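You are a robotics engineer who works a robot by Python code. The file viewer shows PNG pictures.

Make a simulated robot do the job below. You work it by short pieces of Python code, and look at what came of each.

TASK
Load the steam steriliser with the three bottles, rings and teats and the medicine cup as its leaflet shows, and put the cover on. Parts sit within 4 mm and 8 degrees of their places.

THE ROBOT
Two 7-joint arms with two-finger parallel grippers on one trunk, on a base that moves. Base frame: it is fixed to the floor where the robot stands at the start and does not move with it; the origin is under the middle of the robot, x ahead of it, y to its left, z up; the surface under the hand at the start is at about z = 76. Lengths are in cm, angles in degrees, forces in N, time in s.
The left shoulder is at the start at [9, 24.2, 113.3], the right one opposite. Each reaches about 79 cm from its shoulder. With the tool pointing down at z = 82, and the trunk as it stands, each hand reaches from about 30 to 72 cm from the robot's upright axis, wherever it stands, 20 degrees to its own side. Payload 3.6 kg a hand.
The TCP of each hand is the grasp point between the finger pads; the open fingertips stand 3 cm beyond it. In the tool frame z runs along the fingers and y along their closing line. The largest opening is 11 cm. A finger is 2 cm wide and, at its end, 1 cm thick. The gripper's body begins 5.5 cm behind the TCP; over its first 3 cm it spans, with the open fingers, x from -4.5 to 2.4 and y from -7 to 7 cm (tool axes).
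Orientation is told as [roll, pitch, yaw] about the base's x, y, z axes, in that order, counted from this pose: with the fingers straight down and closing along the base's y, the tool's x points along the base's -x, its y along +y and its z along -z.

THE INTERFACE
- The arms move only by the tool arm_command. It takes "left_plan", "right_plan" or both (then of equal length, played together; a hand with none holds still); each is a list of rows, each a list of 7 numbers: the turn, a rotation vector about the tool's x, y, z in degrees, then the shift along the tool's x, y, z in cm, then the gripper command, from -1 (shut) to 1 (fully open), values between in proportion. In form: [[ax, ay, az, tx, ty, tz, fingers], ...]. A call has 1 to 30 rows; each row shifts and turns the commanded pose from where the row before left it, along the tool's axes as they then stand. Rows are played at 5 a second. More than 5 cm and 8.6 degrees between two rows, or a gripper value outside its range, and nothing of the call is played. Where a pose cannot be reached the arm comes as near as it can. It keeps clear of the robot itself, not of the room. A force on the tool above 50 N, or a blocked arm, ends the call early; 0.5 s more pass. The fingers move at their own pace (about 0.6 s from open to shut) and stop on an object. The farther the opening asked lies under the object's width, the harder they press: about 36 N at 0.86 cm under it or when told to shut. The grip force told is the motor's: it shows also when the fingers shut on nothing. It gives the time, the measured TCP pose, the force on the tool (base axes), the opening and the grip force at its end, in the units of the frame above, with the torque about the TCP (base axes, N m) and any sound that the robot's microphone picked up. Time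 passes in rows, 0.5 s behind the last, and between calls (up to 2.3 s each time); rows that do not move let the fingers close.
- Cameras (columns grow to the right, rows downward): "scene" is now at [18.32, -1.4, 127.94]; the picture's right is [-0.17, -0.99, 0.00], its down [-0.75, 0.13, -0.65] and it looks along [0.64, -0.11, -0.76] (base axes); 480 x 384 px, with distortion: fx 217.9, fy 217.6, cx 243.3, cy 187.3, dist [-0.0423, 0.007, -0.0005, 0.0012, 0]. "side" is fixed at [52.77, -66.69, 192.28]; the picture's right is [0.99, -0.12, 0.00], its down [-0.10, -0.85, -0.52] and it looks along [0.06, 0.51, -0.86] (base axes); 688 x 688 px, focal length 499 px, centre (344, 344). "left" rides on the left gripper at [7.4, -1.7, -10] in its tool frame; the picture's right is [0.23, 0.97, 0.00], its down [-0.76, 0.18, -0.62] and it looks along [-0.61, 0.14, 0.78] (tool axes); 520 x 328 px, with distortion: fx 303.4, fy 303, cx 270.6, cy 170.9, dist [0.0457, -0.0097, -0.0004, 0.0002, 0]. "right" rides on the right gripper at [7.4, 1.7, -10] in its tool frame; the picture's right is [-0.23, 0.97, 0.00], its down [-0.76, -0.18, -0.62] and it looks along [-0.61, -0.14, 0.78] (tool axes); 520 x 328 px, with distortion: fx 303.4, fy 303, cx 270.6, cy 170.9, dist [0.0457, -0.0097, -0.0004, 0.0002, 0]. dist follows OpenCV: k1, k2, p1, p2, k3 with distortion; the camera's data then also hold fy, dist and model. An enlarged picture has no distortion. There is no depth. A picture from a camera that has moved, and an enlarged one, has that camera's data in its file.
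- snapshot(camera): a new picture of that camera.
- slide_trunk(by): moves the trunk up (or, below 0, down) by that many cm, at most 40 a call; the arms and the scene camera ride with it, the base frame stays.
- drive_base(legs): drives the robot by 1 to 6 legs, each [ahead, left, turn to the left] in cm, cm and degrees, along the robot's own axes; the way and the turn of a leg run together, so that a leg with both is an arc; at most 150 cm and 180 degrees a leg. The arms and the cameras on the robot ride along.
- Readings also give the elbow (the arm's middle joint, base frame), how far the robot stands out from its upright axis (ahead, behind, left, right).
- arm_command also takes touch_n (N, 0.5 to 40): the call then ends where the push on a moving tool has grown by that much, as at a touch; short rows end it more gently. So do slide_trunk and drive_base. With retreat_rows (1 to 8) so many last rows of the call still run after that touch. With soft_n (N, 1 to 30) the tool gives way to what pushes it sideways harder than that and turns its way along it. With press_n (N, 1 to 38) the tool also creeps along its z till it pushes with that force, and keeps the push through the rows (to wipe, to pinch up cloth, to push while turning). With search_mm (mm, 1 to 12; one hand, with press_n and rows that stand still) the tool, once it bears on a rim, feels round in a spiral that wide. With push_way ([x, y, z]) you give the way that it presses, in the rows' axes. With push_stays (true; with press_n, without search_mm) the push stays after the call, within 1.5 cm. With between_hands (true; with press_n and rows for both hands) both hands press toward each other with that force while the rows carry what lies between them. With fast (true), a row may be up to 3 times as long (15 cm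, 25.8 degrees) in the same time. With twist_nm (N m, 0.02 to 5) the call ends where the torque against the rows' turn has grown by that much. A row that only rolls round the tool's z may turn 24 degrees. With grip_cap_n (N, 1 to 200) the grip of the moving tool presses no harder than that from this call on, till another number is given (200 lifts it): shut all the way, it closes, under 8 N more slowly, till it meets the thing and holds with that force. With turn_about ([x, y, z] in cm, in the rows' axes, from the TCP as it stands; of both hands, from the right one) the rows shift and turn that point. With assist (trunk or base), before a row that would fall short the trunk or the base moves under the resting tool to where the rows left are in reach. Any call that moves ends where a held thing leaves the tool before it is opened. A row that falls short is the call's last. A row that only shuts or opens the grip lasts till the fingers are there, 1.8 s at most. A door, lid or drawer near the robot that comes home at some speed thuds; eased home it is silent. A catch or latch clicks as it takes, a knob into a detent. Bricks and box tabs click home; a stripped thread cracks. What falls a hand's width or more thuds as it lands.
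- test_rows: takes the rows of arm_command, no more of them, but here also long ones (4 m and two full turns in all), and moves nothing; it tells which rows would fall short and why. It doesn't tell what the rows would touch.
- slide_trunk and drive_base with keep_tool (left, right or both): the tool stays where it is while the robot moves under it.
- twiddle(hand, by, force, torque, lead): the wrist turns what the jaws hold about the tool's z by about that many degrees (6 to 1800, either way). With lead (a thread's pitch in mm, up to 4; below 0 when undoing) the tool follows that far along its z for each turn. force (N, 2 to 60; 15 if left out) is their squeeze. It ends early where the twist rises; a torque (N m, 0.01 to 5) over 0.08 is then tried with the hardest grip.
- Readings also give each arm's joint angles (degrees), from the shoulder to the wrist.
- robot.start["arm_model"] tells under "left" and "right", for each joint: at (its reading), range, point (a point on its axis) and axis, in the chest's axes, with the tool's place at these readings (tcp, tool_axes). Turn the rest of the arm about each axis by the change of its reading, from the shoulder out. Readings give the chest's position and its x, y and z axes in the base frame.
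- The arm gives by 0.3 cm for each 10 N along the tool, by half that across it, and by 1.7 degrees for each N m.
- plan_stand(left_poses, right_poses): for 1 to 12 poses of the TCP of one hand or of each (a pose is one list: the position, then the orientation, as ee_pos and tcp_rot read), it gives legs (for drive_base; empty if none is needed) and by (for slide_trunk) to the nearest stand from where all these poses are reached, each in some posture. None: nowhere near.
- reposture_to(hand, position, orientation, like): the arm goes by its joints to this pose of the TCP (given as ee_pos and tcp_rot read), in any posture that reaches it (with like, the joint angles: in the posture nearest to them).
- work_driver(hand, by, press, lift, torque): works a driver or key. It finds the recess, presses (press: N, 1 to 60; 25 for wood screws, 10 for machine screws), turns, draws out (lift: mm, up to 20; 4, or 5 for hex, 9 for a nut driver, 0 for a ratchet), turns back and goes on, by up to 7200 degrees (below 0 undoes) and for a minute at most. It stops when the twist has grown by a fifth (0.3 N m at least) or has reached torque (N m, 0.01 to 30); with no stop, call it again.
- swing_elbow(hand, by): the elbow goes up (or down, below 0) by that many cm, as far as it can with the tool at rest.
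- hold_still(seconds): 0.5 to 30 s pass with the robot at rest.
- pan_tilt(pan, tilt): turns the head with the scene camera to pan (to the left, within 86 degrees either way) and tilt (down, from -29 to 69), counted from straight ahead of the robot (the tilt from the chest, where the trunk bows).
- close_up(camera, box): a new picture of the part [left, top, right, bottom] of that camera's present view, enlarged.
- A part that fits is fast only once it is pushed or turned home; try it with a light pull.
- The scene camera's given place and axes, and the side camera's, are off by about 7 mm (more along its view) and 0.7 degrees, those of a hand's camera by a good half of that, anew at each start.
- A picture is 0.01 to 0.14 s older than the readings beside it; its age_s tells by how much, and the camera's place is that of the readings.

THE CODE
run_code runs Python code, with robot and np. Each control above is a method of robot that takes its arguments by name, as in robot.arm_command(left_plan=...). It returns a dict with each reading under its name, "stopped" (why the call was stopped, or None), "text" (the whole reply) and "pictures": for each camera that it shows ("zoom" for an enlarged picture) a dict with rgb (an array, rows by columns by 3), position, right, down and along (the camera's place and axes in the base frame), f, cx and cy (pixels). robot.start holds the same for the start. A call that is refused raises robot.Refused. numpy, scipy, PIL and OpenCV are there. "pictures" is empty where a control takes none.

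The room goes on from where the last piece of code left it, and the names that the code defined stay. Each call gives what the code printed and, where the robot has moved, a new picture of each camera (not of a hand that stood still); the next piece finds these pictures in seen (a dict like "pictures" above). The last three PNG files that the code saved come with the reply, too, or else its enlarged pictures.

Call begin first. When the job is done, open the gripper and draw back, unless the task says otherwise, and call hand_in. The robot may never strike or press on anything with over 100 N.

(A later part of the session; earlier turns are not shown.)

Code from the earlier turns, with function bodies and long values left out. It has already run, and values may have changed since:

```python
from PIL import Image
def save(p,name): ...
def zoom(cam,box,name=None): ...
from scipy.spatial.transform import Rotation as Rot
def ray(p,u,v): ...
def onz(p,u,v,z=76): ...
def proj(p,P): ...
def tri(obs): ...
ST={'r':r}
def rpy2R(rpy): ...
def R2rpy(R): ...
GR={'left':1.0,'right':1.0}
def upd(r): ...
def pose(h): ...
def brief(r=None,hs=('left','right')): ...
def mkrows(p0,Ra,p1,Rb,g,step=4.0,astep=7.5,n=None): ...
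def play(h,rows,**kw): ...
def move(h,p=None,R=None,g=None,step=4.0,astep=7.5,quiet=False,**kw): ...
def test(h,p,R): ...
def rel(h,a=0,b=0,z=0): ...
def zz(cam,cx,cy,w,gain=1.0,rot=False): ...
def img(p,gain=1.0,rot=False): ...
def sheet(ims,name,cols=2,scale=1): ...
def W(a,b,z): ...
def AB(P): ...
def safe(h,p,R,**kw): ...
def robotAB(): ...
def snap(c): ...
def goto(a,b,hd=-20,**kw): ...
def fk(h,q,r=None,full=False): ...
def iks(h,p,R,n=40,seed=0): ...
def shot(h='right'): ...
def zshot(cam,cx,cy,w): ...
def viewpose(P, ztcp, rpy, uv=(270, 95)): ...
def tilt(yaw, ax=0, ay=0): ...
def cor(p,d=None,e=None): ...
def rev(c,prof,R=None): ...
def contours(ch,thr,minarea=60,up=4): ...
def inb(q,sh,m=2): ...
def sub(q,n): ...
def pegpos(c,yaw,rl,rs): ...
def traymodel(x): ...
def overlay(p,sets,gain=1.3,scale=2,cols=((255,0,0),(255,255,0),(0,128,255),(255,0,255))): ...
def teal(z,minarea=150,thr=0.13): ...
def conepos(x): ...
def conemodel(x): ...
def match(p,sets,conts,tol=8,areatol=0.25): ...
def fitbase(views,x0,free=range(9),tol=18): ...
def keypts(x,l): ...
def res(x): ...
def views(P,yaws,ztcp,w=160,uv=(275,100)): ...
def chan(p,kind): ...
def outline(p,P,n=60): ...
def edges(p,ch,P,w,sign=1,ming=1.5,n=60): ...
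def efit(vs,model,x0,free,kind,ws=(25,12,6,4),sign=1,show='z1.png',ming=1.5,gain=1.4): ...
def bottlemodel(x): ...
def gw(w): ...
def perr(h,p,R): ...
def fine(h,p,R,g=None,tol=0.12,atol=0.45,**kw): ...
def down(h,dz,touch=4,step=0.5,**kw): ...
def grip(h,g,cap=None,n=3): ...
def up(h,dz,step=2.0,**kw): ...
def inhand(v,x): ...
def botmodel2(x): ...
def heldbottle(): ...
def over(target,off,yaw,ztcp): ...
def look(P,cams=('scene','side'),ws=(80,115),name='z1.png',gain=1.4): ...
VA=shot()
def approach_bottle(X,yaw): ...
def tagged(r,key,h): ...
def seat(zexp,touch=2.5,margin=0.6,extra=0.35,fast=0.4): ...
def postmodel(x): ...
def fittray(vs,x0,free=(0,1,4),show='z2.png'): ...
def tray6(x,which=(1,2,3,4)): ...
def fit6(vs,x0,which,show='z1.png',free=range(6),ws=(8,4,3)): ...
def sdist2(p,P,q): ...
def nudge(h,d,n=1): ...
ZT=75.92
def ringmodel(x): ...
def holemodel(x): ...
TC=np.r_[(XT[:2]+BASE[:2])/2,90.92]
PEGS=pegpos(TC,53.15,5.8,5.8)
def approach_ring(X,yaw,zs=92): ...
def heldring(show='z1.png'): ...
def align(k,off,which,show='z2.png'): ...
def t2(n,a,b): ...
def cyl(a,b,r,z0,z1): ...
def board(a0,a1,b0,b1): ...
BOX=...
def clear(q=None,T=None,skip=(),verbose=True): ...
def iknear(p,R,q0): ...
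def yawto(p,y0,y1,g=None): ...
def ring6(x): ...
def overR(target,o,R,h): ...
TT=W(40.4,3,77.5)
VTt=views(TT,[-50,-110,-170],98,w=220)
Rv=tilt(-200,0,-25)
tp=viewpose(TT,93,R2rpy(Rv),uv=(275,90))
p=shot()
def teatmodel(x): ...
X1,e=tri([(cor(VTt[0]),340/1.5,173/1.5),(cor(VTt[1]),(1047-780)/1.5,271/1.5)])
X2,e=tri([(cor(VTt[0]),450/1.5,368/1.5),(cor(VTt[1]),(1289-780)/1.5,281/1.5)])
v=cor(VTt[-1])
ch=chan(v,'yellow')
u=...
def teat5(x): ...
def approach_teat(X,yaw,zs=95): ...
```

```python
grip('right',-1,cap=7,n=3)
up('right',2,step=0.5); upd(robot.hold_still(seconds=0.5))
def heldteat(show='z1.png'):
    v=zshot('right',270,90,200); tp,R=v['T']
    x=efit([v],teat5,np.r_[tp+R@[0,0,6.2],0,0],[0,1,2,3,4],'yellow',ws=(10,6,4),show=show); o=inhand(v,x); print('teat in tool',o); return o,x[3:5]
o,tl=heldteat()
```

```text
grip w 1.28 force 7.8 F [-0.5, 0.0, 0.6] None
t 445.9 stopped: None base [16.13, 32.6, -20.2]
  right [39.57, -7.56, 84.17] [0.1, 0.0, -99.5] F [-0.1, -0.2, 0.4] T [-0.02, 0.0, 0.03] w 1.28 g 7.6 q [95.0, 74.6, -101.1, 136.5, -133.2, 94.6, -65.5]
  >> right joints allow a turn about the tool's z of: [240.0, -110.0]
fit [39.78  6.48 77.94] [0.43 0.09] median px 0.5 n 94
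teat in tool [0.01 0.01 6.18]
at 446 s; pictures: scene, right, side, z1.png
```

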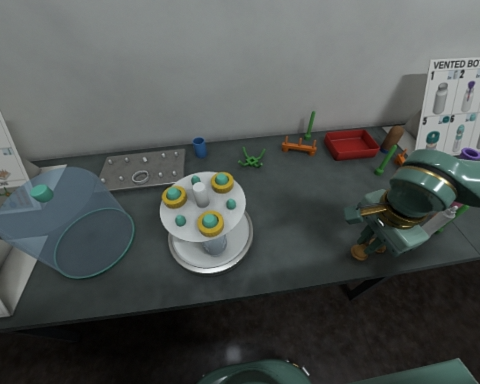

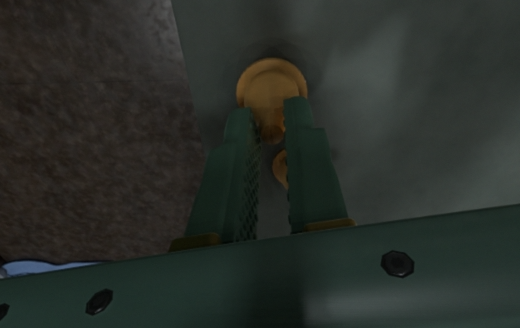

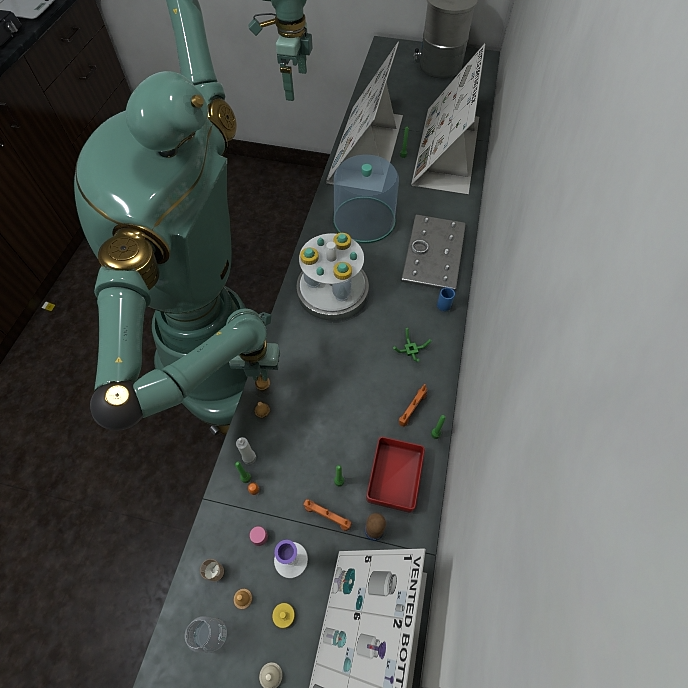

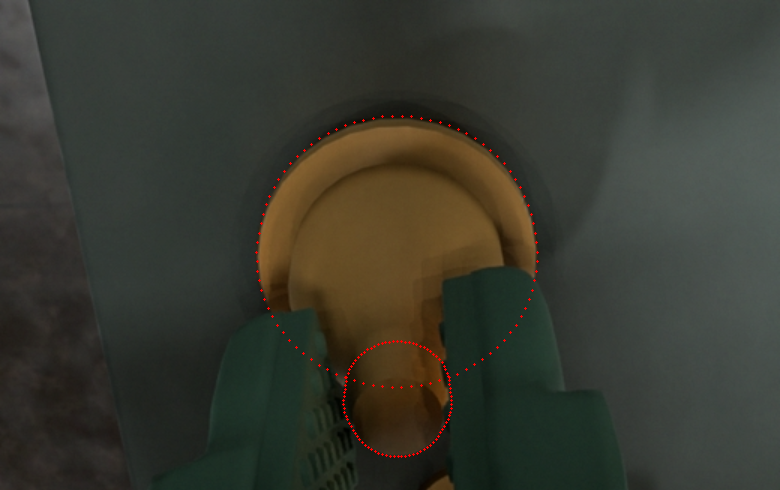

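```python
def carry_to(k,o,yaw,which,zc=106):
    tgt=PEGS[k]; p0,R_=pose('right')
    if p0[2]<zc-0.5: up('right',zc-p0[2],step=2.5)
    safe('right',over(tgt,o,yaw,zc),[0,0,yaw],step=2.5,astep=6,quiet=True)
    fine('right',over(tgt,o,yaw,90.92+o[2]+2.6),[0,0,yaw],step=1.5)
    o2,tl=heldteat()
    return align(k,o2,which)
d=carry_to(1,o,-67,(3,5))
```

```text
t 448.6 stopped: None base [16.13, 32.6, -20.2]
  right [39.55, -7.46, 106.11] [0.1, 0.1, -99.6] F [-0.1, 0.8, 0.6] T [0.0, 0.02, 0.02] w 1.28 g 8.5 q [126.7, 72.3, -85.4, 132.0, -114.3, 132.8, -86.0]
  >> right joints allow a turn about the tool's z of: [270.0, -90.0]
at [46.14 44.2  99.63] [0.1, -0.1, -67.2] err [-0.    0.05  0.07] [0.05 0.13 0.2 ] w 1.28
fit [46.31 44.14 93.19] [0.82 0.17] median px 0.84 n 102
teat in tool [-0.11 -0.01  6.49]
tray [50.22 40.12 90.92] yaw 53.15 tilt [0. 0.] median px 0.25
target - part (base xy) [0.02 0.22] height 2.2695025247897433
at 455 s; pictures: scene, right, side, z1.png, z2.png
```

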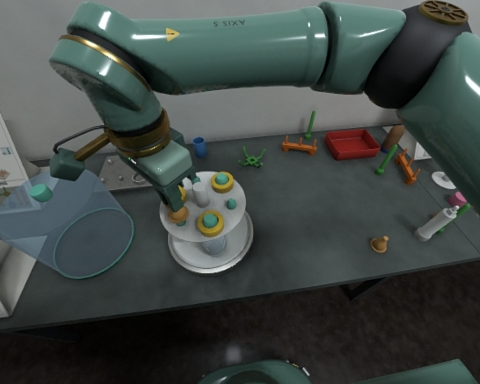

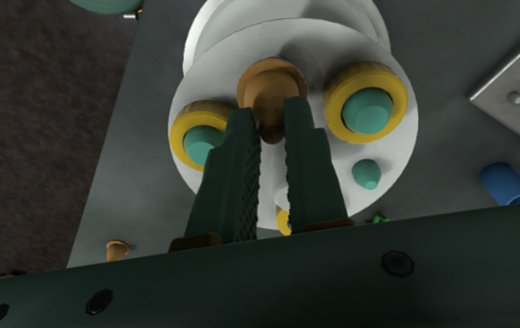

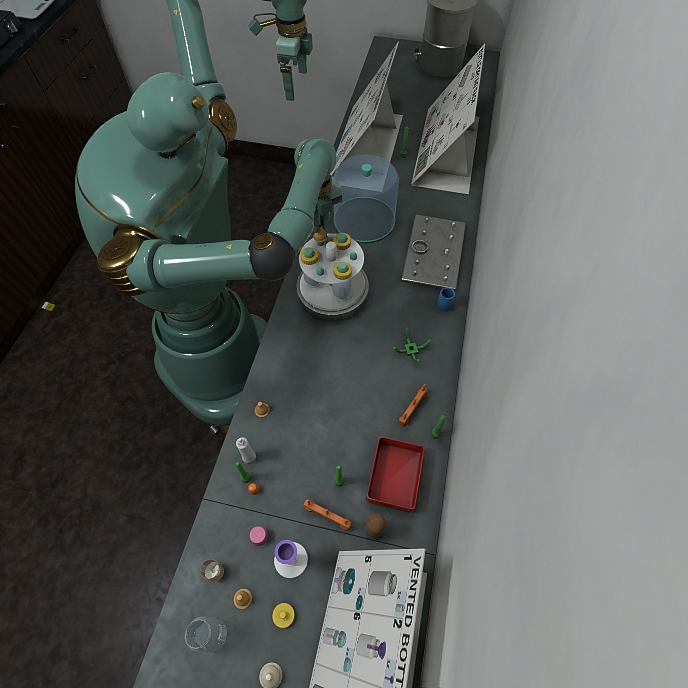

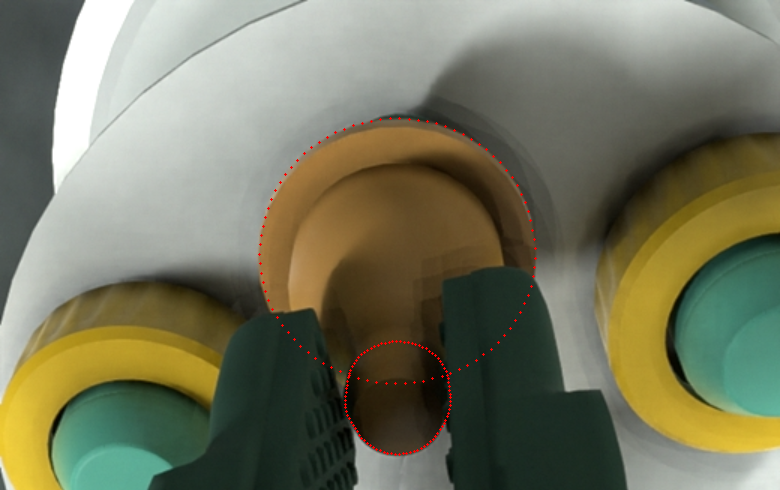

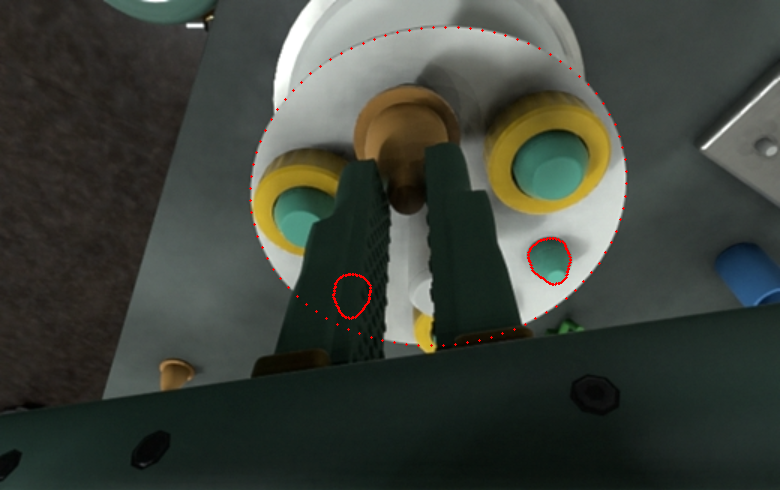

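```python
nudge('right',[0.05,0.1,0])
def set_teat(zseat):
    r=down('right',pose('right')[0][2]-zseat-0.35,touch=2.2,step=0.15)
    if not r['stopped']: r=down('right',0.45,touch=2,step=0.05)
    r=upd(robot.hold_still(seconds=0.5)); brief(r,('right',))
    v=zshot('right',270,100,330); Image.fromarray(img(v,1.3)).save('z1.png')
    assert pose('right')[0][2]<zseat+0.45
    grip('right',gw(2.6),n=3); up('right',3,step=1.0); up('right',6,step=2)
    _=look(TC+[0,0,1],name='z2.png')
set_teat(90.92+6.2)
```

```text
down 2.139999999999995 -> [45.96 44.27 97.6 ] F [-0.2, 0.5, 0.0] stopped: None
down 0.45 -> [46.03 44.37 97.19] F [-0.1, -0.7, 0.5] stopped: None
t 461.8 stopped: None base [16.13, 32.6, -20.2]
  right [58.43, 25.95, 97.18] [0.1, -0.1, -67.2] F [0.0, 0.3, -0.1] T [-0.02, 0.02, -0.01] w 1.28 g 8.5 q [112.0, -1.1, -90.6, 92.1, -115.4, 108.0, -74.3]
grip w 2.59 force 0.0 F [-1.2, 0.5, 0.5] None
t 463.9 stopped: None base [16.13, 32.6, -20.2]
  right [58.26, 25.88, 100.19] [0.5, 0.3, -67.2] F [-0.8, -0.1, 0.0] T [-0.01, 0.01, 0.01] w 2.59 g 0.1 q [115.3, -0.8, -88.6, 91.5, -113.1, 110.0, -75.8]
  >> right joints allow a turn about the tool's z of: [270.0, -100.0]
t 464.9 stopped: None base [16.13, 32.6, -20.2]
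  right [58.51, 25.8, 106.06] [0.5, 0.3, -67.2] F [0.1, -0.4, 1.0] T [-0.05, 0.01, 0.0] w 2.59 g 0.1 q [122.5, -1.4, -86.1, 86.9, -108.5, 114.9, -81.3]
  >> right joints allow a turn about the tool's z of: [280.0, -90.0]
at 465 s; pictures: scene, right, side, z1.png, z2.png
```

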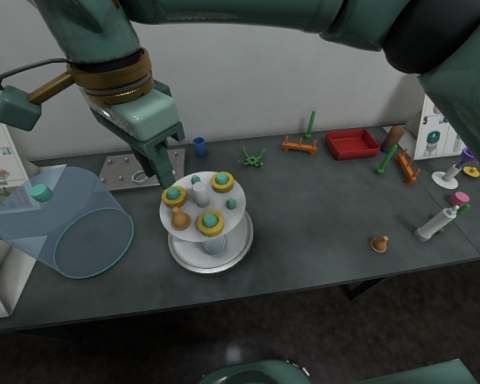

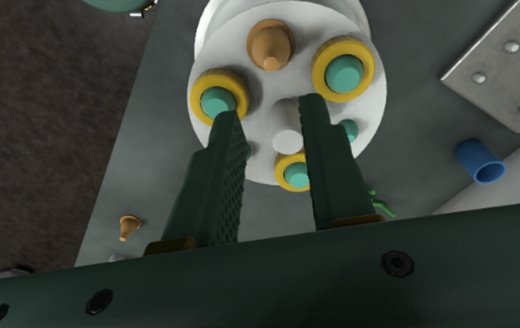

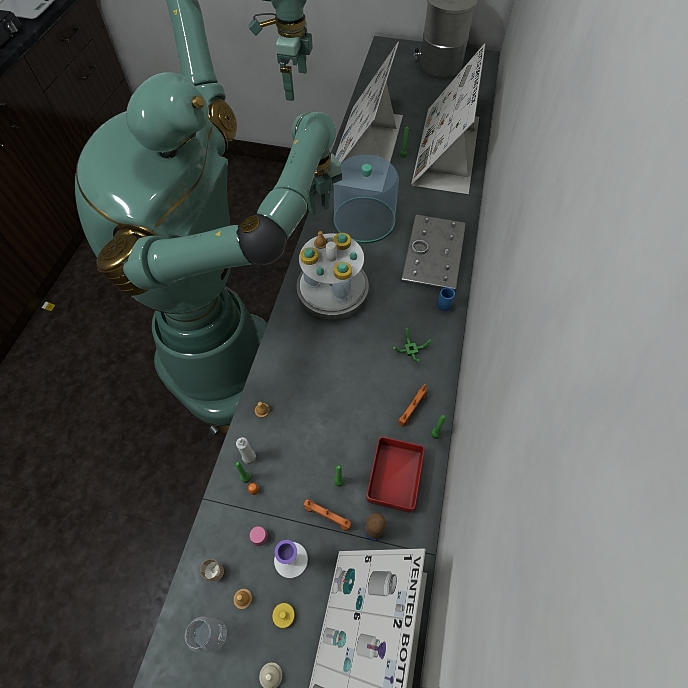

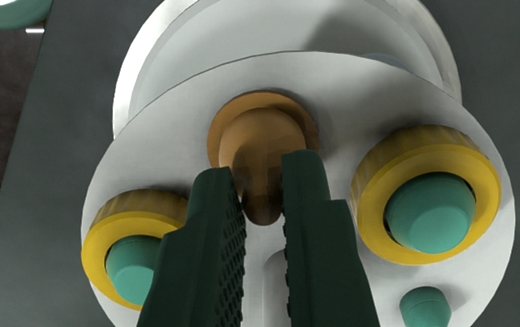

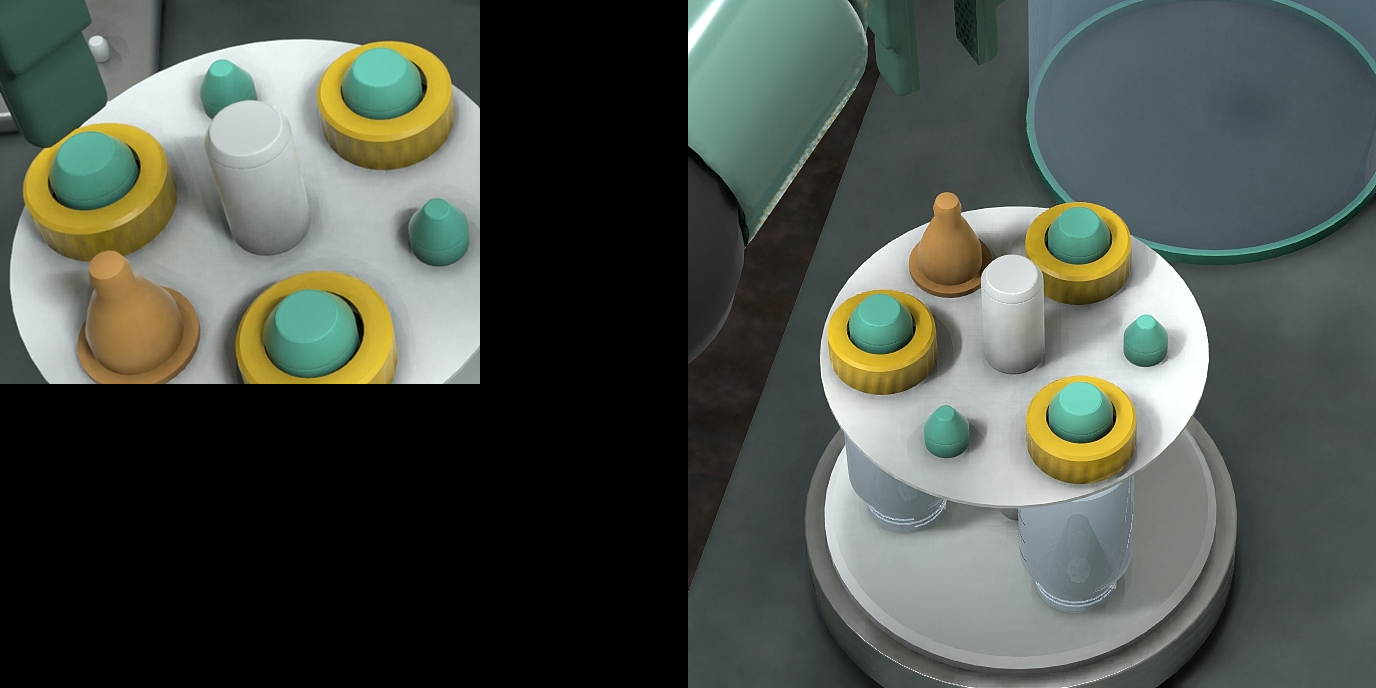

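```python
safe('right',W(45,12,106),[0,0,-100],step=3,quiet=True)
approach_teat(X2,-105)
```

```text
at [41.4   0.02 85.45] [0.3, 0.1, -104.7] err [ 0.09 -0.09  0.05] [-0.02  0.32 -0.3 ] w 3.4
fit [41.45 -0.01 75.92] [0. 0.] median px 0.27 n 94
fit [41.45 -0.03 75.89] [0. 0.] median px 0.27 n 93
in tool [-0.09 -0.17  9.3 ]
down 3.1035048781826147 -> [41.46 -0.13 82.21] F [-0.2, -0.4, -0.3] stopped: None
fit [41.5   0.   76.07] [0. 0.] median px 0.45 n 101
in tool [0.04 0.05 6.27]
at 477 s; pictures: scene, right, side, z2.png, z1.png
```

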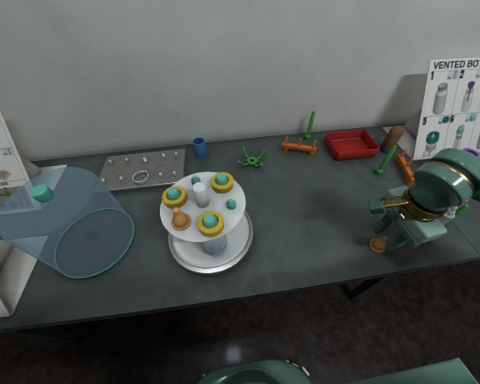

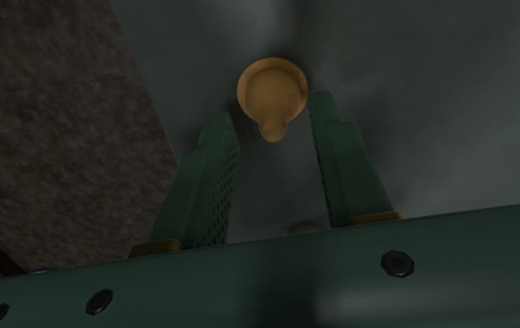

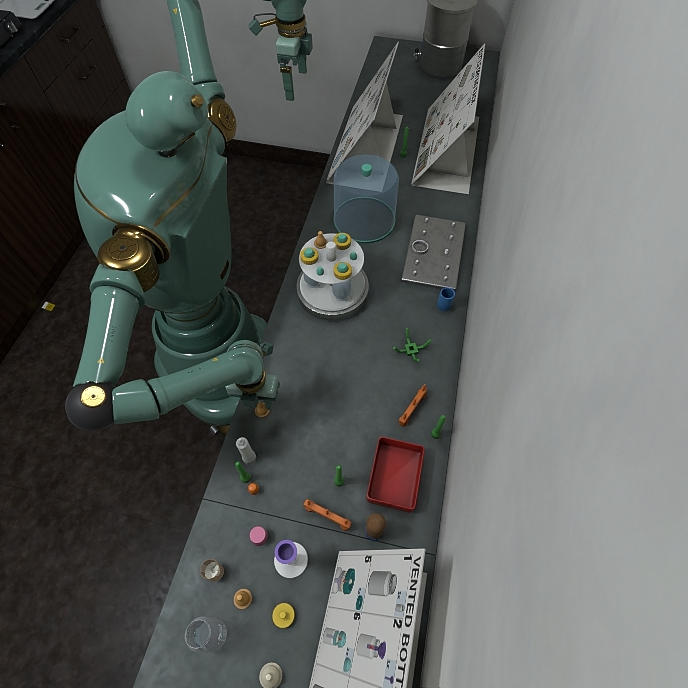

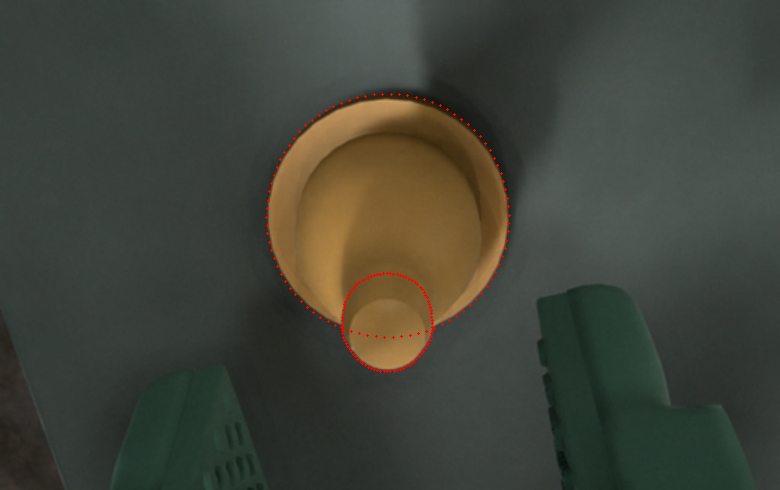

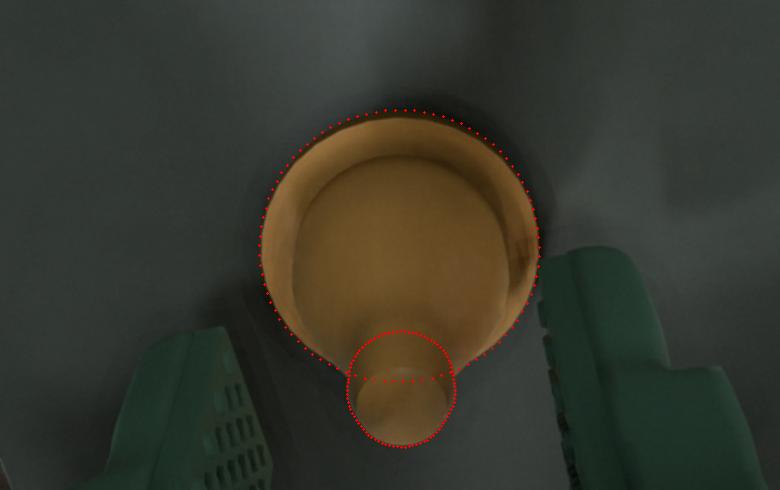

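```python
play('right',[[0,0,0,0,0,0.06,GR['right']]])
grip('right',-1,cap=7,n=3)
up('right',2,step=0.5); upd(robot.hold_still(seconds=0.5))
o,tl=heldteat(show=None)
assert ST['r']['right_width']>0.9 and abs(o[2]-6.2)<0.5
def carry_to(k,o,yaw,which,zc=106):
    tgt=PEGS[k]; p0,R_=pose('right')
    if p0[2]<zc-0.5: up('right',zc-p0[2],step=2.5)
    safe('right',over(tgt,o,yaw,zc),[0,0,yaw],step=2.5,astep=6,quiet=True)
    fine('right',over(tgt,o,yaw,90.92+o[2]+2.6),[0,0,yaw],step=1.5)
    o2,tl=heldteat()
    return align(k,o,which)
d=carry_to(5,o,-187,(1,3))
```

```text
grip w 1.31 force 8.3 F [-0.2, -0.4, -0.2] None
t 481.3 stopped: None base [16.13, 32.6, -20.2]
  right [38.81, -14.17, 84.26] [0.2, 0.0, -104.7] F [0.3, -0.5, -0.2] T [-0.04, -0.02, 0.03] w 1.31 g 8.6 q [98.0, 83.0, -103.2, 129.3, -129.1, 91.5, -74.7]
  >> right joints allow a turn about the tool's z of: [240.0, -100.0]
fit [41.45  0.05 78.  ] [ 0.14 -0.37] median px 0.7 n 98
teat in tool [0.07 0.02 6.19]
t 485.0 stopped: None base [16.13, 32.6, -20.2]
  right [38.73, -14.05, 106.0] [0.2, 0.0, -104.7] F [0.4, 0.5, -0.4] T [0.0, 0.01, -0.02] w 1.31 g 9.0 q [126.3, 80.1, -87.0, 125.4, -124.4, 139.4, -100.4]
  >> right joints allow a turn about the tool's z of: [290.0, -70.0]
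at [55.55 41.31 99.9 ] [0.3, -0.3, 172.7] err [ 0.12 -0.   -0.19] [ 0.26 -0.34  0.3 ] w 1.31
fit [55.53 41.23 93.33] [-0.42 -0.96] median px 0.74 n 95
teat in tool [-0.03 -0.02  6.45]
tray [50.05 39.96 90.92] yaw 53.15 tilt [0. 0.] median px 0.26
target - part (base xy) [0.08 0.04] height 2.6740586597825597
at 494 s; pictures: scene, right, side, z1.png, z2.png
```

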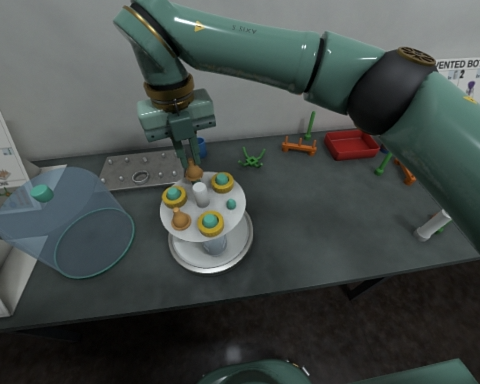

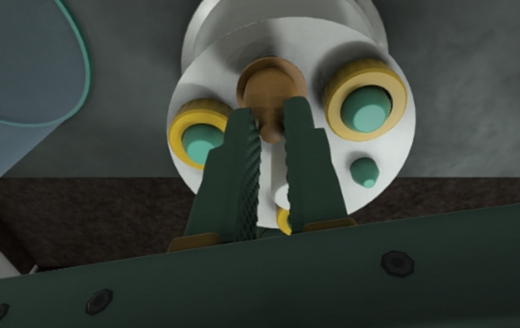

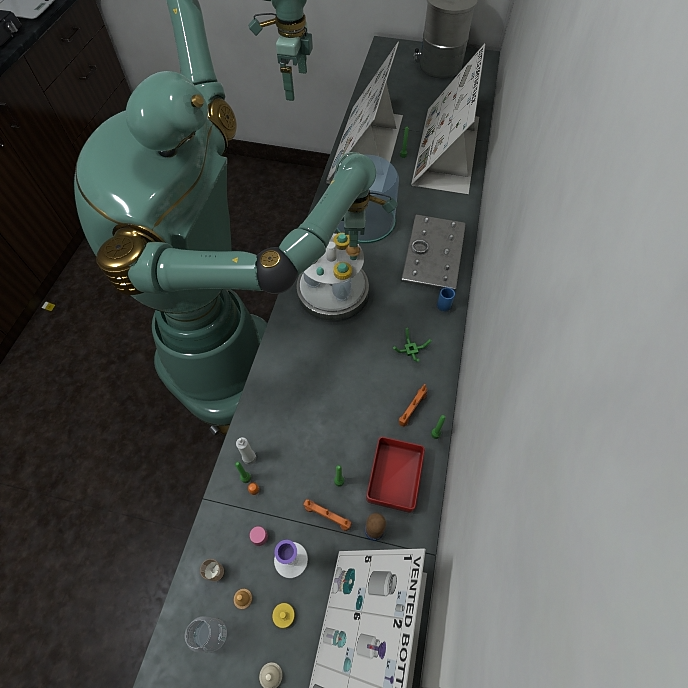

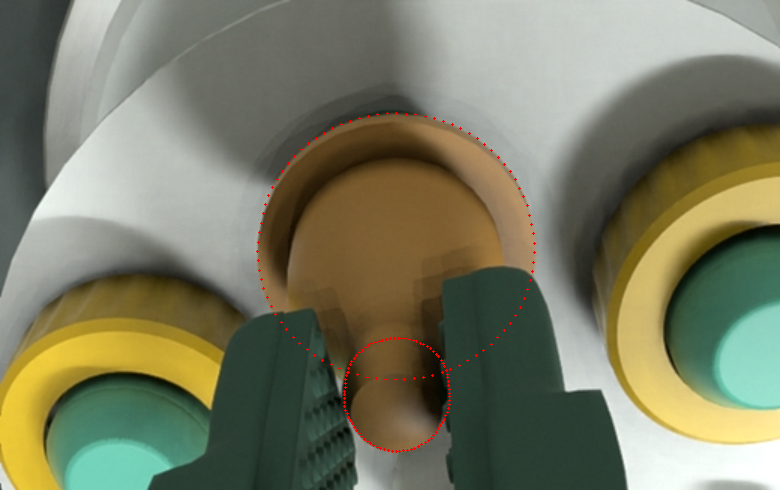

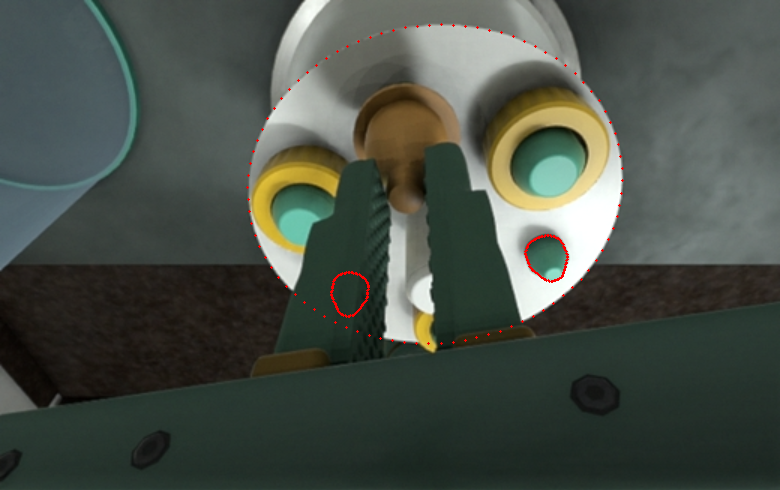

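```python
nudge('right',[d[0],d[1],0])
set_teat(90.92+6.2)
safe('right',W(48,10,107),[0,0,-110],g=1,step=3,quiet=True)
goto(4,-6)
T3=W(50,-41.2,80)
V3=views(T3,[-110,-170],106,w=330,uv=(275,90))
V3+=views(T3,[-65],106,w=330,uv=(275,90))
sheet([img(v,1.3) for v in V3],'z1.png',scale=1.5)
```

```text
down 2.430000000000001 -> [55.7  41.22 97.41] F [0.3, 0.3, 0.1] stopped: None
down 0.45 -> [55.62 41.36 97.04] F [0.0, 0.2, 0.9] stopped: None
t 501.2 stopped: None base [16.13, 32.6, -20.2]
  right [66.41, 19.84, 97.03] [0.3, -0.3, 172.7] F [0.6, -0.4, 1.0] T [0.0, -0.05, 0.0] w 1.31 g 8.4 q [103.0, -0.1, -81.1, 74.2, -134.6, 122.9, 18.9]
grip w 2.6 force 0.0 F [0.1, -0.2, 0.4] None
t 503.2 stopped: None base [16.13, 32.6, -20.2]
  right [66.3, 19.77, 100.12] [0.3, -0.3, 172.7] F [-0.1, 0.3, 0.5] T [-0.05, -0.01, -0.01] w 2.6 g 0.0 q [106.9, -0.5, -80.7, 73.0, -132.5, 125.3, 17.1]
  >> right joints allow a turn about the tool's z of: [170.0, -190.0]
t 504.2 stopped: None base [16.13, 32.6, -20.2]
  right [66.34, 19.79, 106.15] [0.3, -0.3, 172.7] F [0.4, 0.0, 0.5] T [0.04, 0.02, 0.0] w 2.6 g 0.1 q [114.9, -1.8, -80.5, 68.1, -128.5, 129.8, 12.3]
  >> right joints allow a turn about the tool's z of: [170.0, -190.0]
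drive [  0.1 -42.2   0.2] -> (array([ 4.37, -6.22]), -19.6) None
view -110 [ 51.45 -33.05 106.2 ]
view -170 [ 57.59 -37.92 105.82]
view -65 [ 45.17 -34.54 105.96]
at 518 s; pictures: scene, right, left, side, z2.png, z1.png
```

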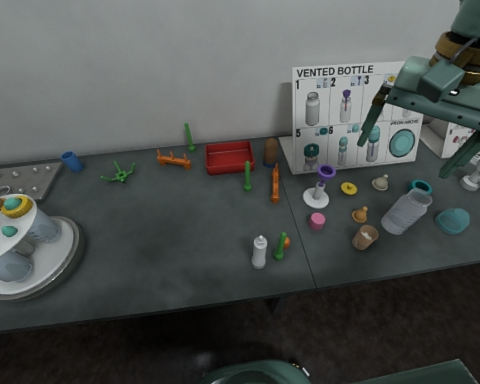

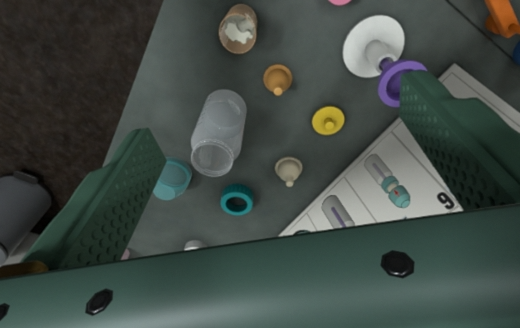

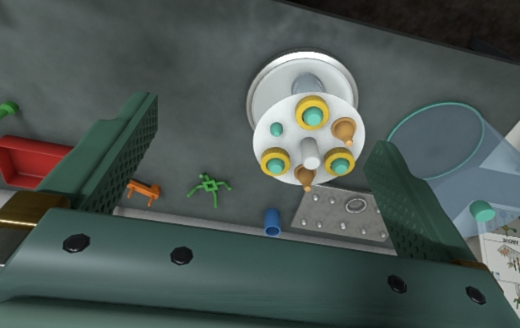

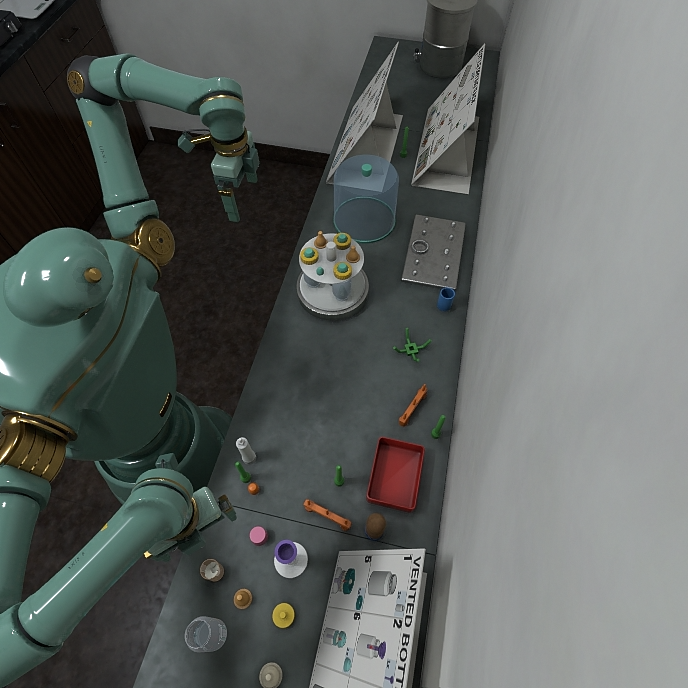

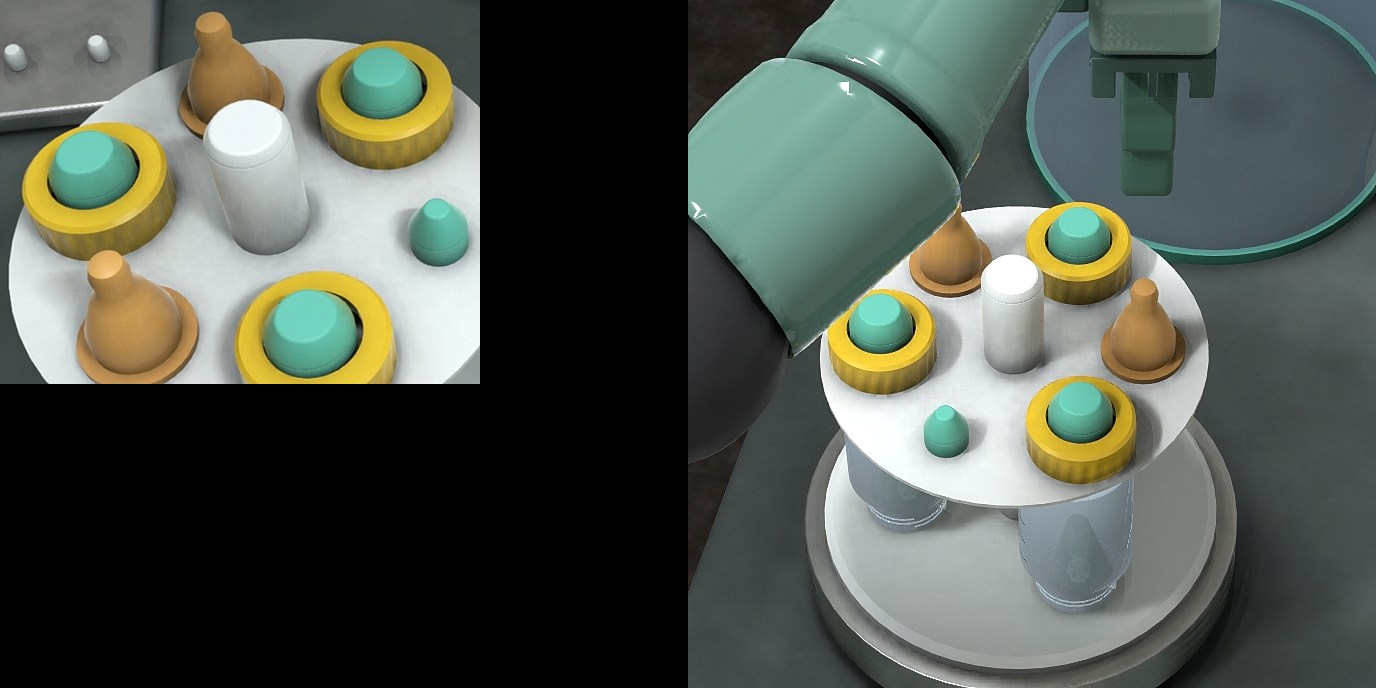

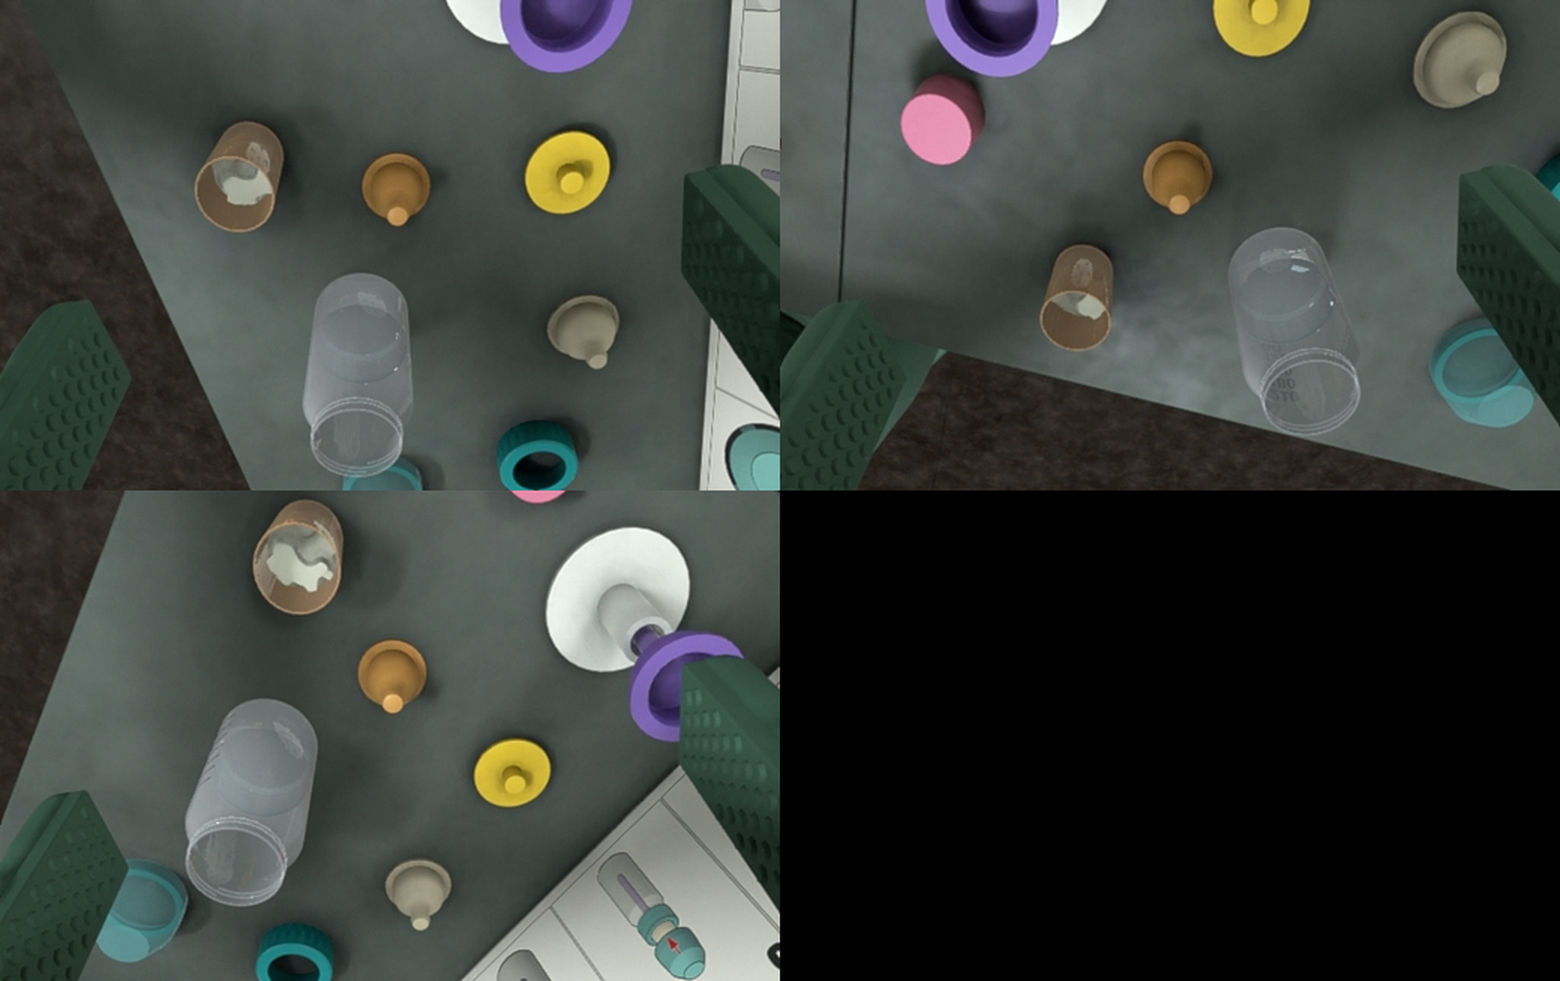

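```python
k=[cor(v) for v in V3]
def t3(n,pts):
    X,e=tri([(k[i],(u-780*(i%2))/1.5,(v-490*(i//2))/1.5) for i,(u,v) in pts.items()]); print(n,AB(X),e); return X
BB=t3('big bottle',{0:(357,438),1:(1311,392),2:(237,862)})
print(' r mouth',np.linalg.norm(onz(k[0],311/1.5,438/1.5,BB[2])-onz(k[0],404/1.5,438/1.5,BB[2]))/2,' r body',np.linalg.norm(onz(k[0],304/1.5,400/1.5,BB[2]-3)-onz(k[0],413/1.5,400/1.5,BB[2]-3))/2)
X3=t3('teat',{0:(398,215),1:(1179,205),2:(392,704)})
BC=t3('beaker',{0:(235,194),1:(1076,321),2:(297,571)})
PF=t3('funnel',{0:(566,5),1:(992,8),2:(690,685)})
X3f=efit(V3,teat5,np.r_[X3[:2],ZT+0.05,0,0],[0,1],'yellow',ws=(8,4),show=None)
x,e=tri([(k[1],(941-780)/1.5,128/1.5),(cor(VA),289,136)]); print('pink',AB(x),e); PK=x
bb,bc,pf=AB(BB),AB(BC),AB(PF)
OBS={'bigb':np.vstack([cyl(bb[0],bb[1],2.5,76,bb[2]+0.2),cyl(bb[0],bb[1],3.1,76,bb[2]-2)]),'beaker':cyl(bc[0],bc[1],2.1,76,bc[2]+0.2),'funnel':cyl(pf[0],pf[1],2.7,82,pf[2]+0.2),
     'leaf3':board(66,83,-65,-22),'stick':cyl(42.9,-17.2,0.8,76,87.3),'wpost':cyl(41.9,-13,1.7,76,89)}
def handclear(p,R,fw=2.0):
    out={}
    B=BOX[:3]+[((-1,1),(-fw-2,fw+2),(-5.5,3))]
    for kk,P in OBS.items():
        Q=(P-p)@R
        d={nm:np.linalg.norm(np.maximum(0,np.maximum(np.array(bx)[:,0]-Q,Q-np.array(bx)[:,1])),axis=1).min() for nm,bx in zip(('body','block','cam','fingers'),B)}
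        m=min(d,key=d.get); out[kk]=(m,round(float(d[m]),1))
    return min(v[1] for v in out.values()),out
for tau in (0,-12,12):
    best=[]
    for yw in range(-340,0,10):
        R=tilt(yw,0,tau); tp=X3f[:3]+[0,0,3.2]-R[:,2]*3
        c=min(handclear(tp+[0,0,h],R,1.5)[0] for h in (0,2,4)); best.append((c,yw))
    print(tau,sorted(best)[::-1][:7])
```

```text
big bottle [ 46.49 -48.97  88.13] [0.06, 0.04, 0.05]
 r mouth 2.301731036652424  r body 2.8732810443865615
teat [ 50.3  -41.46  80.33] [0.06, 0.05, 0.03]
beaker [ 43.09 -37.98  81.86] [0.06, 0.05, 0.04]
funnel [ 57.97 -32.06  87.64] [0.11, 0.11, 0.22]
fit [ 50.26 -41.57  75.97] [0. 0.] median px 1.2 n 302
pink [ 49.93 -29.21  78.35] [0.1, 0.1]
0 [(2.1, -290), (2.1, -300), (2.1, -310), (2.1, -320), (2.1, -330), (2.1, -340), (1.7, -280)]
-12 [(2.2, -180), (1.9, -190), (1.6, -100), (1.4, -80), (1.3, -90), (1.2, -170), (1.1, -110)]
12 [(2.4, -310), (2.4, -320), (2.4, -340), (2.3, -330), (2.1, -290), (2.1, -300), (1.9, -10)]
at 518 s; pictures: none, as the robot has not moved
```

```python
yawto(W(48,-36,104),-65,-300,g=gw(3.4))
safe('right',[X3f[0],X3f[1],92],[0,0,-300],step=2,quiet=True); upd(robot.hold_still(seconds=0.5)); brief(None,('right',))
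r=upd(robot.pan_tilt(pan=-42,tilt=42))
def boxpts(bx):
    E=[]
    for ax in range(3):
        o1,o2=[i for i in range(3) if i!=ax]
        for a in bx[o1]:
            for b in bx[o2]:
                for t in np.arange(bx[ax][0],bx[ax][1]+.01,0.3):
                    p=np.zeros(3);p[ax]=t;p[o1]=a;p[o2]=b;E.append(p)
    return np.array(E)
tp,R=pose('right'); sets=[boxpts(b)@R.T+tp for b in BOX[:3]]+[np.array([[x,y,3] for x in np.arange(-1,1.01,.2) for y in(-1.7,1.7)])@R.T+tp]
p=shot('scene'); u,v=proj(p,tp+[0,0,3])[0]; z=zshot('scene',u,v,200)
Image.fromarray(overlay(z,sets,gain=1.5)).save('z1.png')
```

```text
t 529.4 stopped: None base [1.99, -7.31, -19.6]
  right [33.0, -56.1, 92.0] [0.2, 0.0, 60.4] F [-0.5, 0.5, 0.2] T [-0.01, -0.01, 0.0] w 3.47 g 0.1 q [83.2, 69.7, -68.3, 113.3, -134.3, 118.2, 101.9]
at 531 s; pictures: scene, right, side, z1.png
```

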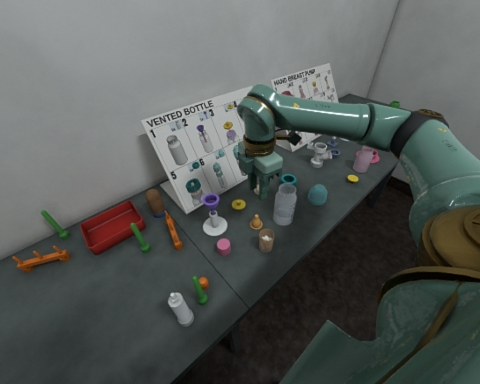

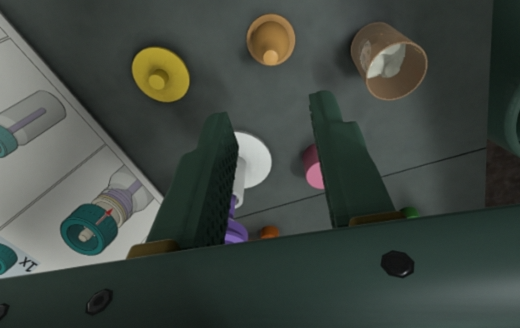

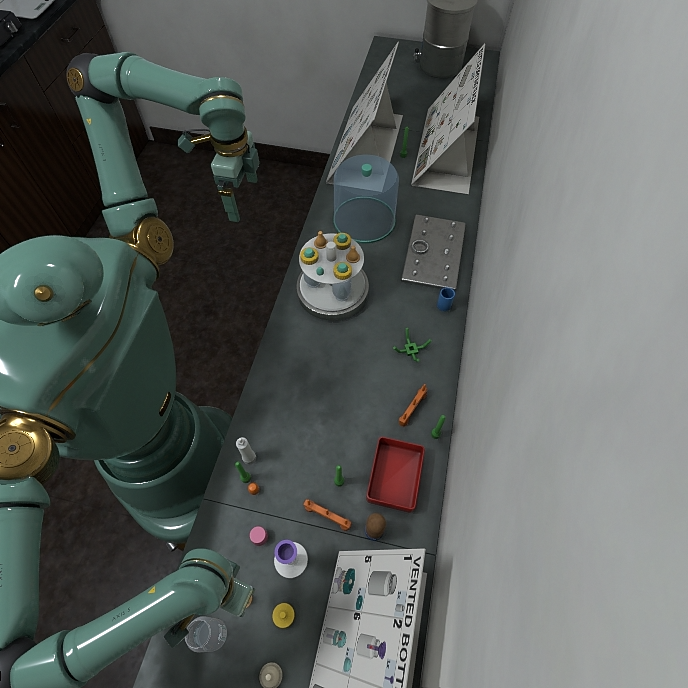

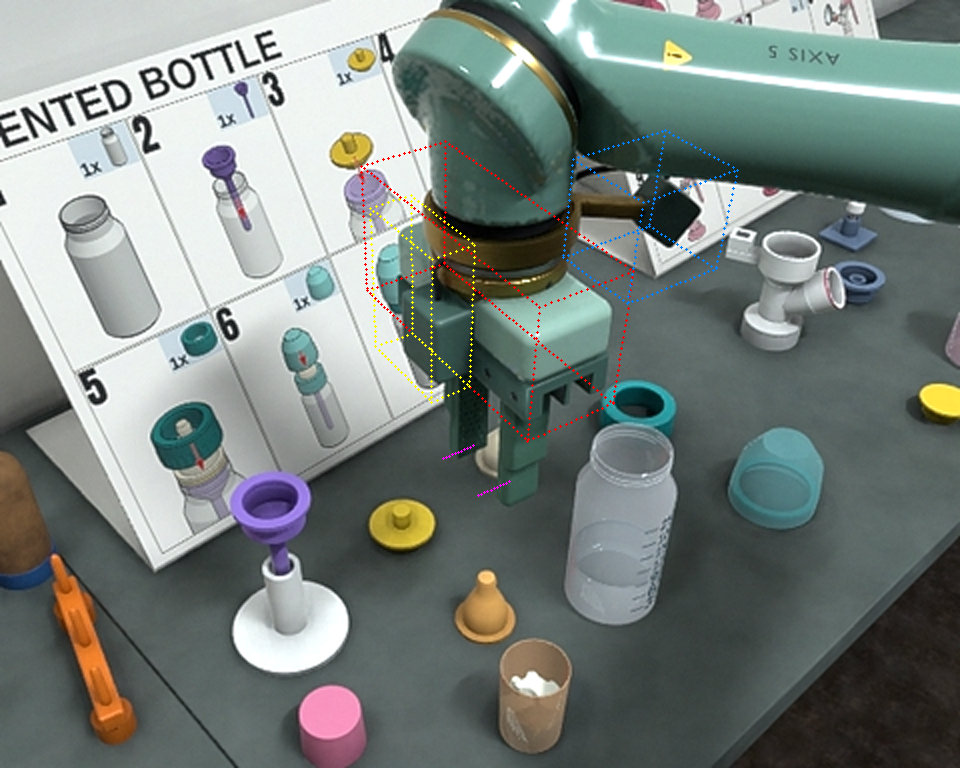

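```python
r=down('right',5,touch=2.5,step=0.4); assert not r['stopped']
approach_teat(X3f,-300,zs=87)
print(handclear(*pose('right'),1.7))
p=shot('scene'); u,v=proj(p,pose('right')[0]+[0,0,2])[0]; save(zshot('scene',u,v,150),'z2.png')
```

```text
down 5 -> [ 50.17 -41.59  87.04] F [0.0, -0.1, 0.5] stopped: None
at [ 50.26 -41.51  85.37] [-0.3, 0.3, 60.0] err [-0.01 -0.05  0.13] [ 0.41  0.11 -0.  ] w 3.47
fit [ 50.4  -41.48  75.92] [0. 0.] median px 0.26 n 95
fit [ 50.4  -41.49  75.96] [0. 0.] median px 0.31 n 93
in tool [-0.07 -0.04  9.46]
down 3.2560230797032697 -> [ 50.3  -41.51  81.9 ] F [0.7, 0.1, -0.1] stopped: None
fit [ 50.33 -41.51  75.82] [0. 0.] median px 0.53 n 100
in tool [0.03 0.03 6.14]
(1.9, {'bigb': ('cam', 1.9), 'beaker': ('fingers', 2.1), 'funnel': ('block', 4.3), 'leaf3': ('fingers', 12.2), 'stick': ('block', 19.4), 'wpost': ('block', 22.8)})
at 541 s; pictures: scene, right, side, z1.png, z2.png
```

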